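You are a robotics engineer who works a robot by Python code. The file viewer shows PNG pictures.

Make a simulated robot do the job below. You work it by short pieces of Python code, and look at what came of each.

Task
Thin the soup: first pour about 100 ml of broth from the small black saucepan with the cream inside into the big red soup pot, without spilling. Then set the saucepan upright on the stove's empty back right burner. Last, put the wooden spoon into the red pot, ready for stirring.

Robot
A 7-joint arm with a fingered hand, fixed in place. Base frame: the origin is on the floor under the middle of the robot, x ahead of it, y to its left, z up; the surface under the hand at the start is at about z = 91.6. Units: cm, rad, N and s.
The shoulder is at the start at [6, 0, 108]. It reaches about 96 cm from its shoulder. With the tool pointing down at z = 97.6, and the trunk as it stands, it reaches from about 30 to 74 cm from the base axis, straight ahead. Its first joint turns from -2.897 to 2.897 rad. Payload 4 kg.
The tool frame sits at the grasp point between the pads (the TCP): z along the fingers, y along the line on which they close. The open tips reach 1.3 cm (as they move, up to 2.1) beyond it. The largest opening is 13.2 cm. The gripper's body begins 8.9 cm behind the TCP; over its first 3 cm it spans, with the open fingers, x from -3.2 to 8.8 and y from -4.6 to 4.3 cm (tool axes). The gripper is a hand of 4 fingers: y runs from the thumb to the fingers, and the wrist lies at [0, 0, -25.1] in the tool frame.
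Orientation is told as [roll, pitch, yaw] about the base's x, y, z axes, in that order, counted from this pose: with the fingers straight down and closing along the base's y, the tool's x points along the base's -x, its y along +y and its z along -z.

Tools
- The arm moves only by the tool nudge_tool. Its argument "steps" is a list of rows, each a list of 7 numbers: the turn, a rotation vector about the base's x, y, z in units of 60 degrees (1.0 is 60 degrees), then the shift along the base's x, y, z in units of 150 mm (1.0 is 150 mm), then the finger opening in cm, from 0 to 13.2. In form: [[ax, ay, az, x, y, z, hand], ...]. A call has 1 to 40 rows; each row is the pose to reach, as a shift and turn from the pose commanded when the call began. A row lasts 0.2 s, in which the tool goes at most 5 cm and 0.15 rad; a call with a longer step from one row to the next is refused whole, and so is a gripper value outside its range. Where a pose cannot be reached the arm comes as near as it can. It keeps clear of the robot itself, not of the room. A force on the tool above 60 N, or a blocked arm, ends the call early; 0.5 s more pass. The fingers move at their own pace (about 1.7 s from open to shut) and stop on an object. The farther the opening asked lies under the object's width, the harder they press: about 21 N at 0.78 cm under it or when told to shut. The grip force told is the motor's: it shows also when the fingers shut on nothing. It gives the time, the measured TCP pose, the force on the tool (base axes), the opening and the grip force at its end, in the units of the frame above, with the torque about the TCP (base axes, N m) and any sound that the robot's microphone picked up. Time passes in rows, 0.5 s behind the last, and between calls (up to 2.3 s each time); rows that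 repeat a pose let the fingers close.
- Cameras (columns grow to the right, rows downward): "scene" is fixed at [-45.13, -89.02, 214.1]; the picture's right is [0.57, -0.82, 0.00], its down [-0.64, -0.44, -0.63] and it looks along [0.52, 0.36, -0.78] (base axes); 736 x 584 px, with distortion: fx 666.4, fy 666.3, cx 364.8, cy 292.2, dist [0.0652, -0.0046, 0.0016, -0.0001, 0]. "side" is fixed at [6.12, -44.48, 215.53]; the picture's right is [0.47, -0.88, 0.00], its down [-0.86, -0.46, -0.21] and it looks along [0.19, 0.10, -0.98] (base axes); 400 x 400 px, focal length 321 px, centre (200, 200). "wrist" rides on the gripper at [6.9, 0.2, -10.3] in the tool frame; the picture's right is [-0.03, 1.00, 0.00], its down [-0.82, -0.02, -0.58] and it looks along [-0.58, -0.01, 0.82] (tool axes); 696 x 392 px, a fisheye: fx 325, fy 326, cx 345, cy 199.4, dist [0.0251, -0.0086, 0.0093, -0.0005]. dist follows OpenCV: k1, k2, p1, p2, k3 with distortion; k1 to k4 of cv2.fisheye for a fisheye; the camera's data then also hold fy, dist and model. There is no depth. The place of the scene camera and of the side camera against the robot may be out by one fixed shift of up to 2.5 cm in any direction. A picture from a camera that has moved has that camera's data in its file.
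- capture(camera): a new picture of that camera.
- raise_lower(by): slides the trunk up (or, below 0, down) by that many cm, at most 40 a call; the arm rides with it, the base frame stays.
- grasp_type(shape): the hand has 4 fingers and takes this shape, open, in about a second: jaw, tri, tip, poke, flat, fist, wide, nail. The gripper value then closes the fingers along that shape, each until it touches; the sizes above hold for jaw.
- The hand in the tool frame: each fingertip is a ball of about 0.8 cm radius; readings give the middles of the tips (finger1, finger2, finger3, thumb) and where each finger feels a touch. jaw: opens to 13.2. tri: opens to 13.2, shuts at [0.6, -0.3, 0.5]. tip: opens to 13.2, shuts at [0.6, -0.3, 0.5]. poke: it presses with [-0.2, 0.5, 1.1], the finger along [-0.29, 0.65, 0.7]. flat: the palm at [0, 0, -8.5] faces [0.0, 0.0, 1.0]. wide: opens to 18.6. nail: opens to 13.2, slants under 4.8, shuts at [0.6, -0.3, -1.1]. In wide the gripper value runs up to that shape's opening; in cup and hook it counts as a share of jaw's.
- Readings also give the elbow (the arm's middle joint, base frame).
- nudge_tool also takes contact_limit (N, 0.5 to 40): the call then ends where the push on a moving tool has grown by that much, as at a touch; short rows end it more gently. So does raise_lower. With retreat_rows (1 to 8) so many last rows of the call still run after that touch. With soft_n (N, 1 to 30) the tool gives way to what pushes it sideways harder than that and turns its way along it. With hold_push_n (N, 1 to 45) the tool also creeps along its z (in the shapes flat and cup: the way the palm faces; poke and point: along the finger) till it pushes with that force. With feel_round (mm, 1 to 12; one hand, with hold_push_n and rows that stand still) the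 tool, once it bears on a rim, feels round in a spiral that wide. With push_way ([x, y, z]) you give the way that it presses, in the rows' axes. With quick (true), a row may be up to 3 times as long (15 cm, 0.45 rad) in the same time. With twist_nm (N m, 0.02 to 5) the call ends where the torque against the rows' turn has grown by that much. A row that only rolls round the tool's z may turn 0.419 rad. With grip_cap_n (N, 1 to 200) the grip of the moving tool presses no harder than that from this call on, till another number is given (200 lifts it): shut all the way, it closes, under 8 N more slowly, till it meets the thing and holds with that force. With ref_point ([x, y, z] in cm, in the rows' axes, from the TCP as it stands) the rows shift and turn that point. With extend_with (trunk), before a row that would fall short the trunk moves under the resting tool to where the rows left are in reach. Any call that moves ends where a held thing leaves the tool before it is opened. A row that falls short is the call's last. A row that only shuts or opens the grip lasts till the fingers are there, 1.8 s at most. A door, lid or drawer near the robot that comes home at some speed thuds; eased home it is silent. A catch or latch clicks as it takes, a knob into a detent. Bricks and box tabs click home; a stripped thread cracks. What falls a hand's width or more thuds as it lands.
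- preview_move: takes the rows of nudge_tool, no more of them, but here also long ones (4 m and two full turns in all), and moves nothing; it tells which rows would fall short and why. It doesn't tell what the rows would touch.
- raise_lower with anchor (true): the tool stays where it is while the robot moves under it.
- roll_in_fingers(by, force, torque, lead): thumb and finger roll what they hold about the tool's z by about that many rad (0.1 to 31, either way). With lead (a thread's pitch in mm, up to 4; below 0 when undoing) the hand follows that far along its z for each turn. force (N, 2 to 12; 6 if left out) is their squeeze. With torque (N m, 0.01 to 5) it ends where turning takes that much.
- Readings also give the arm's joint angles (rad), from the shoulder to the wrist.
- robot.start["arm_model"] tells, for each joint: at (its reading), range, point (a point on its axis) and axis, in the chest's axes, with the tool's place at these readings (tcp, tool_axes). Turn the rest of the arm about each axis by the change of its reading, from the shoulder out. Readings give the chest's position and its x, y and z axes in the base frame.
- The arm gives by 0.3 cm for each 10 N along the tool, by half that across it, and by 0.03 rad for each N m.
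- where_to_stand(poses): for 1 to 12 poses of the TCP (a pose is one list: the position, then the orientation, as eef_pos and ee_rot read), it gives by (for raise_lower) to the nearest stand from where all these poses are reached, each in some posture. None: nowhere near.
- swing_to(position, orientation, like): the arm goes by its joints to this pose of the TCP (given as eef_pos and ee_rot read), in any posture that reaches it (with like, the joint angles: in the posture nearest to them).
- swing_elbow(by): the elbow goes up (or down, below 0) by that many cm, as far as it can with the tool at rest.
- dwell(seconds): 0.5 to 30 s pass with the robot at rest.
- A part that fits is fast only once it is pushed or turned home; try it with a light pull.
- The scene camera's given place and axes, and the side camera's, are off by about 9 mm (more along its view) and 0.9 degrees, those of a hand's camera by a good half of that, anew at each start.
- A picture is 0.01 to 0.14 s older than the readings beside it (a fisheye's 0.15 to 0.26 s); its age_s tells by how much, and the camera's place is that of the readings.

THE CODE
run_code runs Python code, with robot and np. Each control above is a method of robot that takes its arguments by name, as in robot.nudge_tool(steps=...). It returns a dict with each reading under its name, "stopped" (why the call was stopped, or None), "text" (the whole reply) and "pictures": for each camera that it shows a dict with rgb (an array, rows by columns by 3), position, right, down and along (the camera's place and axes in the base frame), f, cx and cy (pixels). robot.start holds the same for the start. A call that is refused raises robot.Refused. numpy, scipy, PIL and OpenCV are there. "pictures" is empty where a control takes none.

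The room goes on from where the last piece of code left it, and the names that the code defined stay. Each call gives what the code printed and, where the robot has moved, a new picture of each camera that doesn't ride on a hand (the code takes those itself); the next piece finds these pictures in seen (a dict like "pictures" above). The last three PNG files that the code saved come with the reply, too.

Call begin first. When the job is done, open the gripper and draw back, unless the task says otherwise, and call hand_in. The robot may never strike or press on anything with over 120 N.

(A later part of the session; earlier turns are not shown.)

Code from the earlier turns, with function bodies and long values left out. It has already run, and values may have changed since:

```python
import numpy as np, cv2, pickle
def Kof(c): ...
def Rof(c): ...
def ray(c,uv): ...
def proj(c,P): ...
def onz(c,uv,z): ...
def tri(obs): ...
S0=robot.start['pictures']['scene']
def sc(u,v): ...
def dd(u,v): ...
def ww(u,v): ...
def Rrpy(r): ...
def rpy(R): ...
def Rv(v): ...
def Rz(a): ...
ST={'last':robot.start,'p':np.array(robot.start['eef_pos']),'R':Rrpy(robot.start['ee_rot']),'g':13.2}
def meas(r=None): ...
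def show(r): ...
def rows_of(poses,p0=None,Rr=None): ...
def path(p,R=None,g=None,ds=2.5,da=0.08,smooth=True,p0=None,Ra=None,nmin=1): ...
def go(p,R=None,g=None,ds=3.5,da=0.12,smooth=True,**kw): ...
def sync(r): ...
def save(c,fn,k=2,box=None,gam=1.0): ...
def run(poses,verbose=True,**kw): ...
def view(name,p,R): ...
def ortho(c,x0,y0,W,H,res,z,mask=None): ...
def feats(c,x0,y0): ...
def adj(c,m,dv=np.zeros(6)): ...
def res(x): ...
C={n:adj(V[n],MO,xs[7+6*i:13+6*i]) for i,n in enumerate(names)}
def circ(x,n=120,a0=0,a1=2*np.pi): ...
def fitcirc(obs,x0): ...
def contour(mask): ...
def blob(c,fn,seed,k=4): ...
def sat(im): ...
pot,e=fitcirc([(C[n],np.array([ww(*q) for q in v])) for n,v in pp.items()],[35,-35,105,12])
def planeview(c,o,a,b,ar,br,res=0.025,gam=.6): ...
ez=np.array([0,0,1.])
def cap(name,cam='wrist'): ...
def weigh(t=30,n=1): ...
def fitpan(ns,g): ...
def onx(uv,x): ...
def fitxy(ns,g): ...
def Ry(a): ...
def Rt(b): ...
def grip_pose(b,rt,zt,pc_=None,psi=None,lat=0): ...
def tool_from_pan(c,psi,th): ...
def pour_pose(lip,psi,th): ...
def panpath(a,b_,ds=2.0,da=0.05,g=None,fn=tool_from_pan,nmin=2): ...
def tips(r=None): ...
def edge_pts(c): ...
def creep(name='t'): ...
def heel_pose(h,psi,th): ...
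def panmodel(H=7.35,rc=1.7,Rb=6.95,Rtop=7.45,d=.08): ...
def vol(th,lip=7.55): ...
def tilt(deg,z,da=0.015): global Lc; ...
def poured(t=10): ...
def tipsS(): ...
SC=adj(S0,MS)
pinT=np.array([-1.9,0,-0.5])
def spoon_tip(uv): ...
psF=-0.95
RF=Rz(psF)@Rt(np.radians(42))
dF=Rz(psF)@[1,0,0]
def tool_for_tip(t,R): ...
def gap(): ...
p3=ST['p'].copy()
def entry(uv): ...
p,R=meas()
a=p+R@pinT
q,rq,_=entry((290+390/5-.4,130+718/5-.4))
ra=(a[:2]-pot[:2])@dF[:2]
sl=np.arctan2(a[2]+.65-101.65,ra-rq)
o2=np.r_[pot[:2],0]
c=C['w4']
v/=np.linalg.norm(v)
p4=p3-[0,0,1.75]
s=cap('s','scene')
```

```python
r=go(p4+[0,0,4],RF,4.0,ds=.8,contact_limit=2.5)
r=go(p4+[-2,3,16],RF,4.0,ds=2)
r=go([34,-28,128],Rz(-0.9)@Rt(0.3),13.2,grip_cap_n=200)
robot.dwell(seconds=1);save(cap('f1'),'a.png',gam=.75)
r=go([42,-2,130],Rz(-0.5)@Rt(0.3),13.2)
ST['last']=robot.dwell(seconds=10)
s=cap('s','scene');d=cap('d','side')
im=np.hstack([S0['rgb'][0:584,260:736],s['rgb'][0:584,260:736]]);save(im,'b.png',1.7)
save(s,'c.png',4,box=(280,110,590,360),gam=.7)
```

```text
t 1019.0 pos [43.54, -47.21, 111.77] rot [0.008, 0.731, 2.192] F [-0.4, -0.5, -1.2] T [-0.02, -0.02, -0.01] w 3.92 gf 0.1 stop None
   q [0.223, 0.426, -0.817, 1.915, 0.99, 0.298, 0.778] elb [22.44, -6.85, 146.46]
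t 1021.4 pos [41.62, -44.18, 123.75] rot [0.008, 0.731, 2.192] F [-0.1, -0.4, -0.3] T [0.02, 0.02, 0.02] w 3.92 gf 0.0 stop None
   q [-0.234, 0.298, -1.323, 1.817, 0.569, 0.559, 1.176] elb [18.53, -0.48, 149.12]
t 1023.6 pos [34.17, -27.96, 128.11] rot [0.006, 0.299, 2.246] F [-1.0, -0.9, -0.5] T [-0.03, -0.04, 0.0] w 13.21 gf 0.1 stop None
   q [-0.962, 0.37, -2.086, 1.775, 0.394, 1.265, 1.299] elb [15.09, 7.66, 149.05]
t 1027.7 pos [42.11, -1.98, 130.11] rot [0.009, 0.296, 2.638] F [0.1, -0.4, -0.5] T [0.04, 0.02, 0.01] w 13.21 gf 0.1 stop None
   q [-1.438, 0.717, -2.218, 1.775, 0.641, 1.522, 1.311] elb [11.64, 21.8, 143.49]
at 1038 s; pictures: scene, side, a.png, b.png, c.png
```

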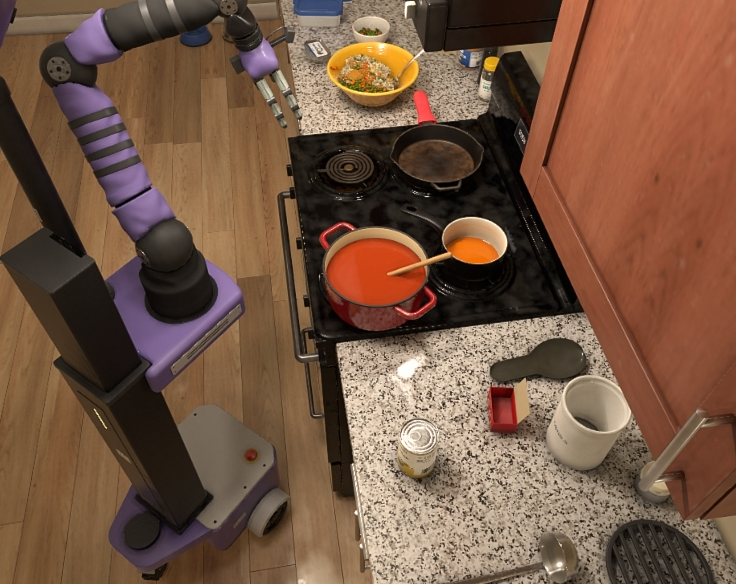

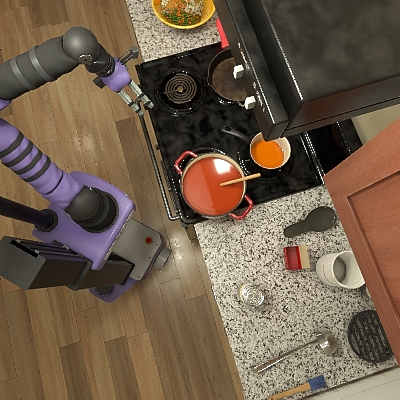

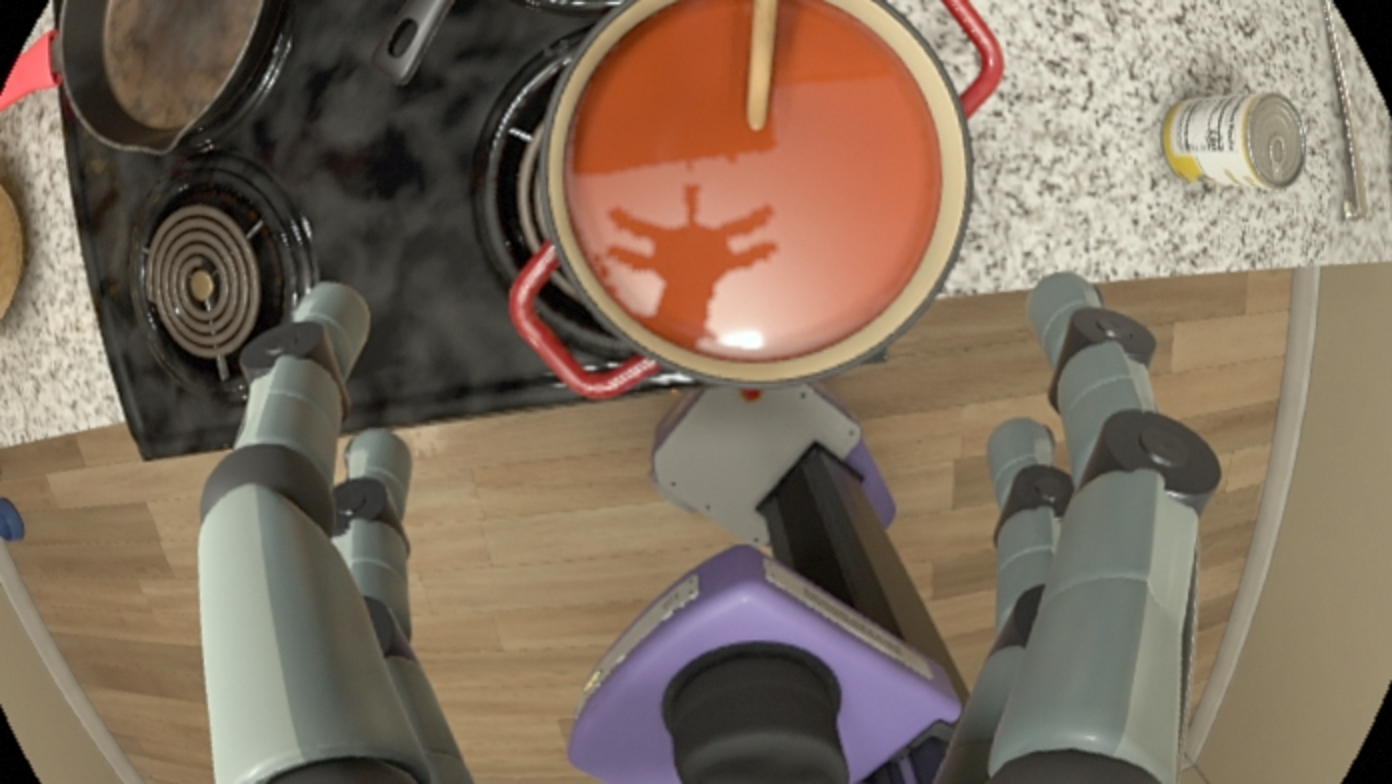

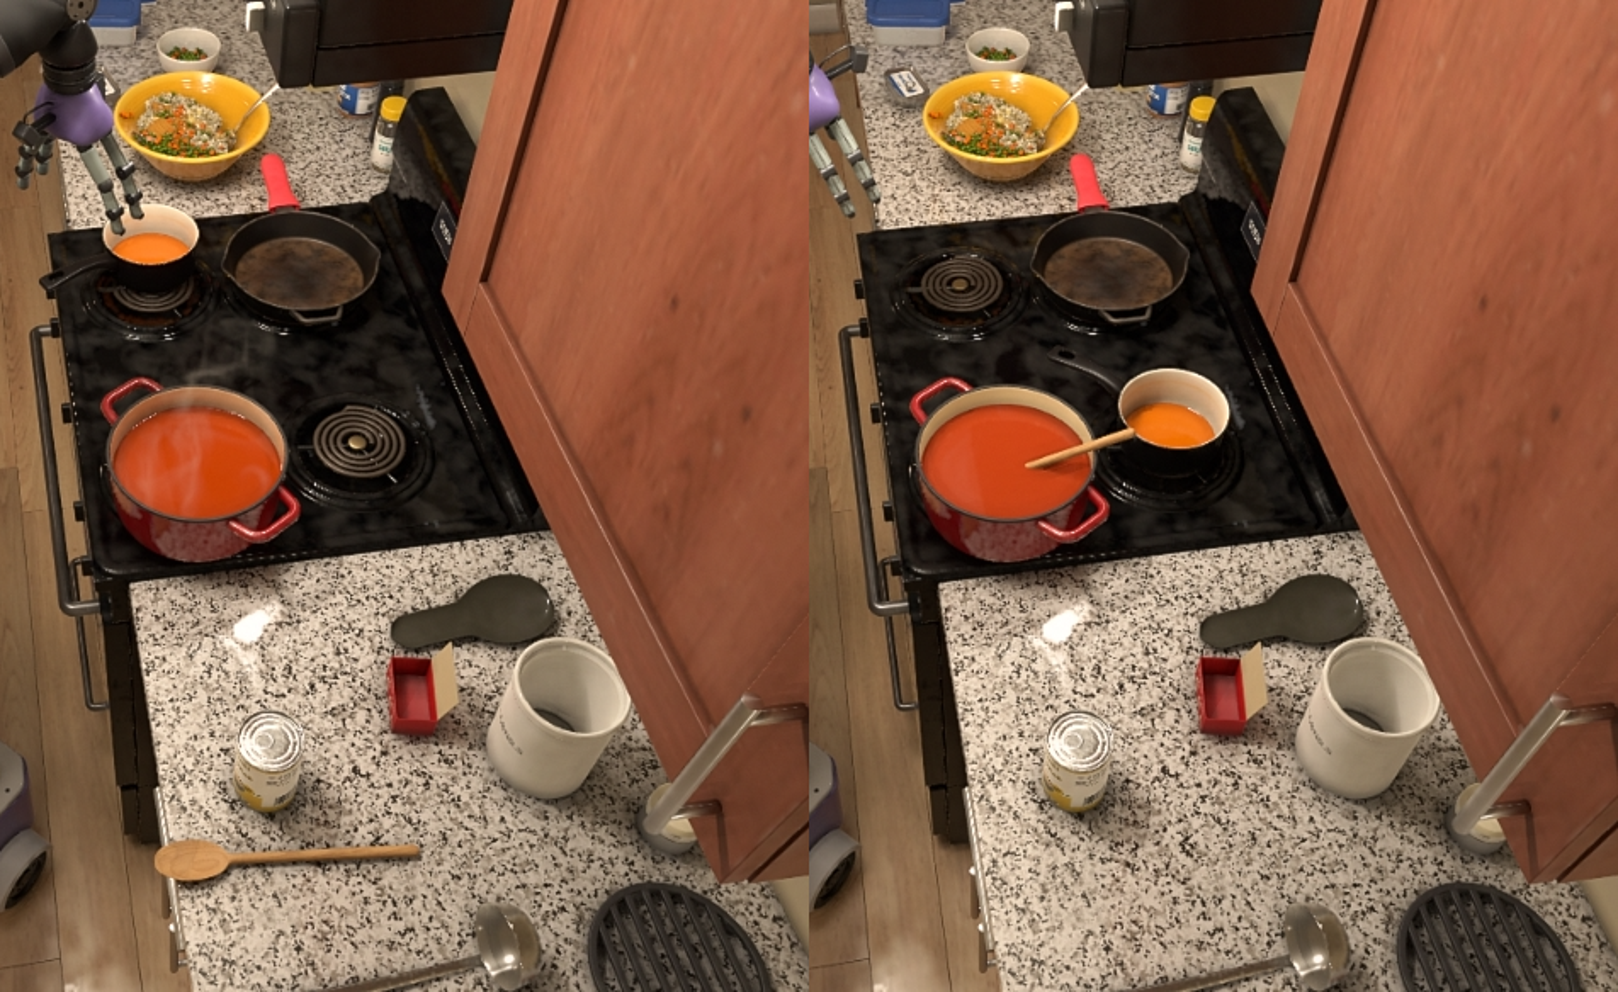

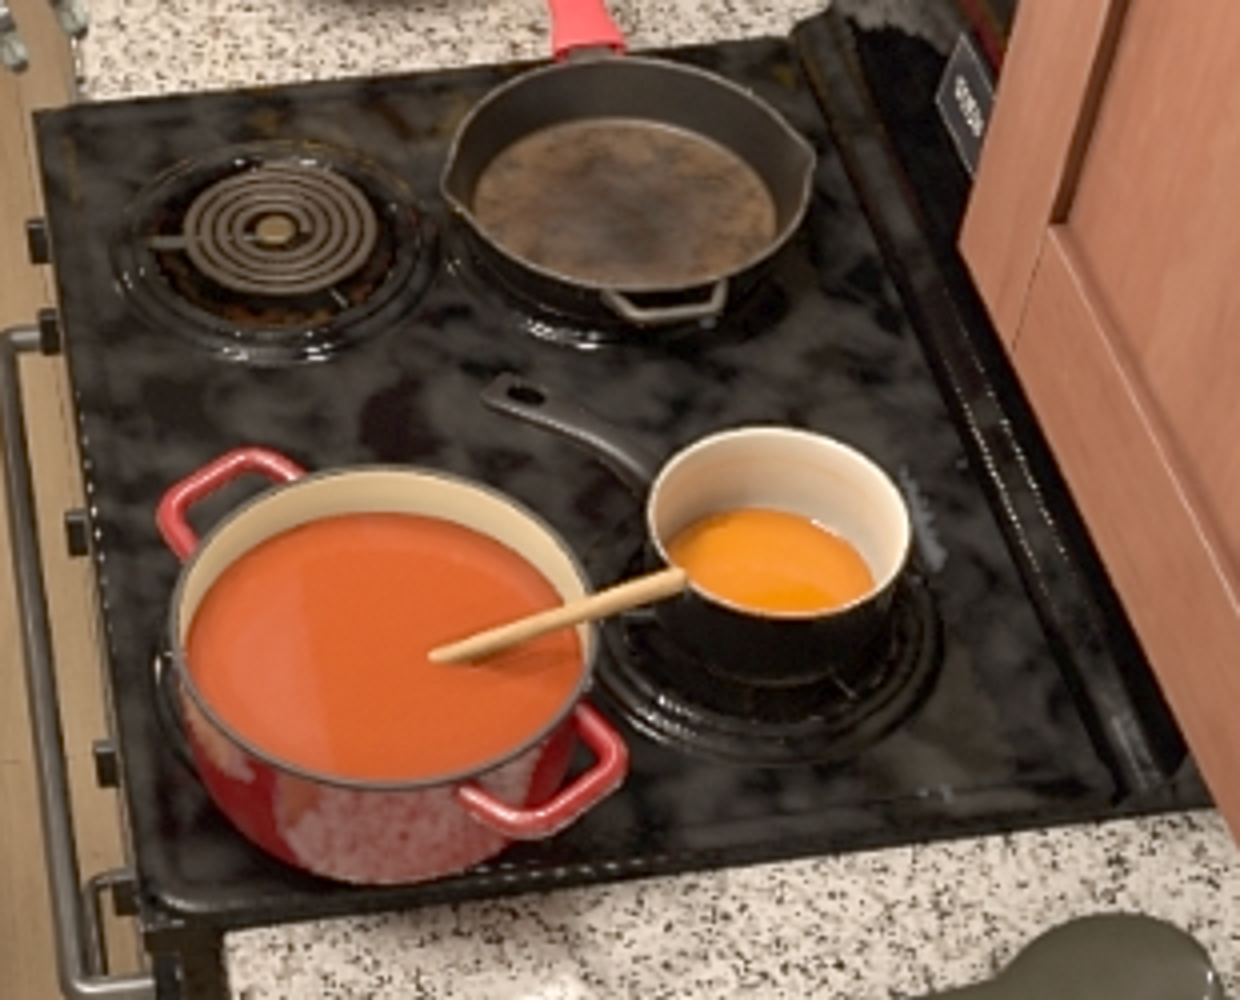

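Request:
hand_in()

```text
Handed in.
```

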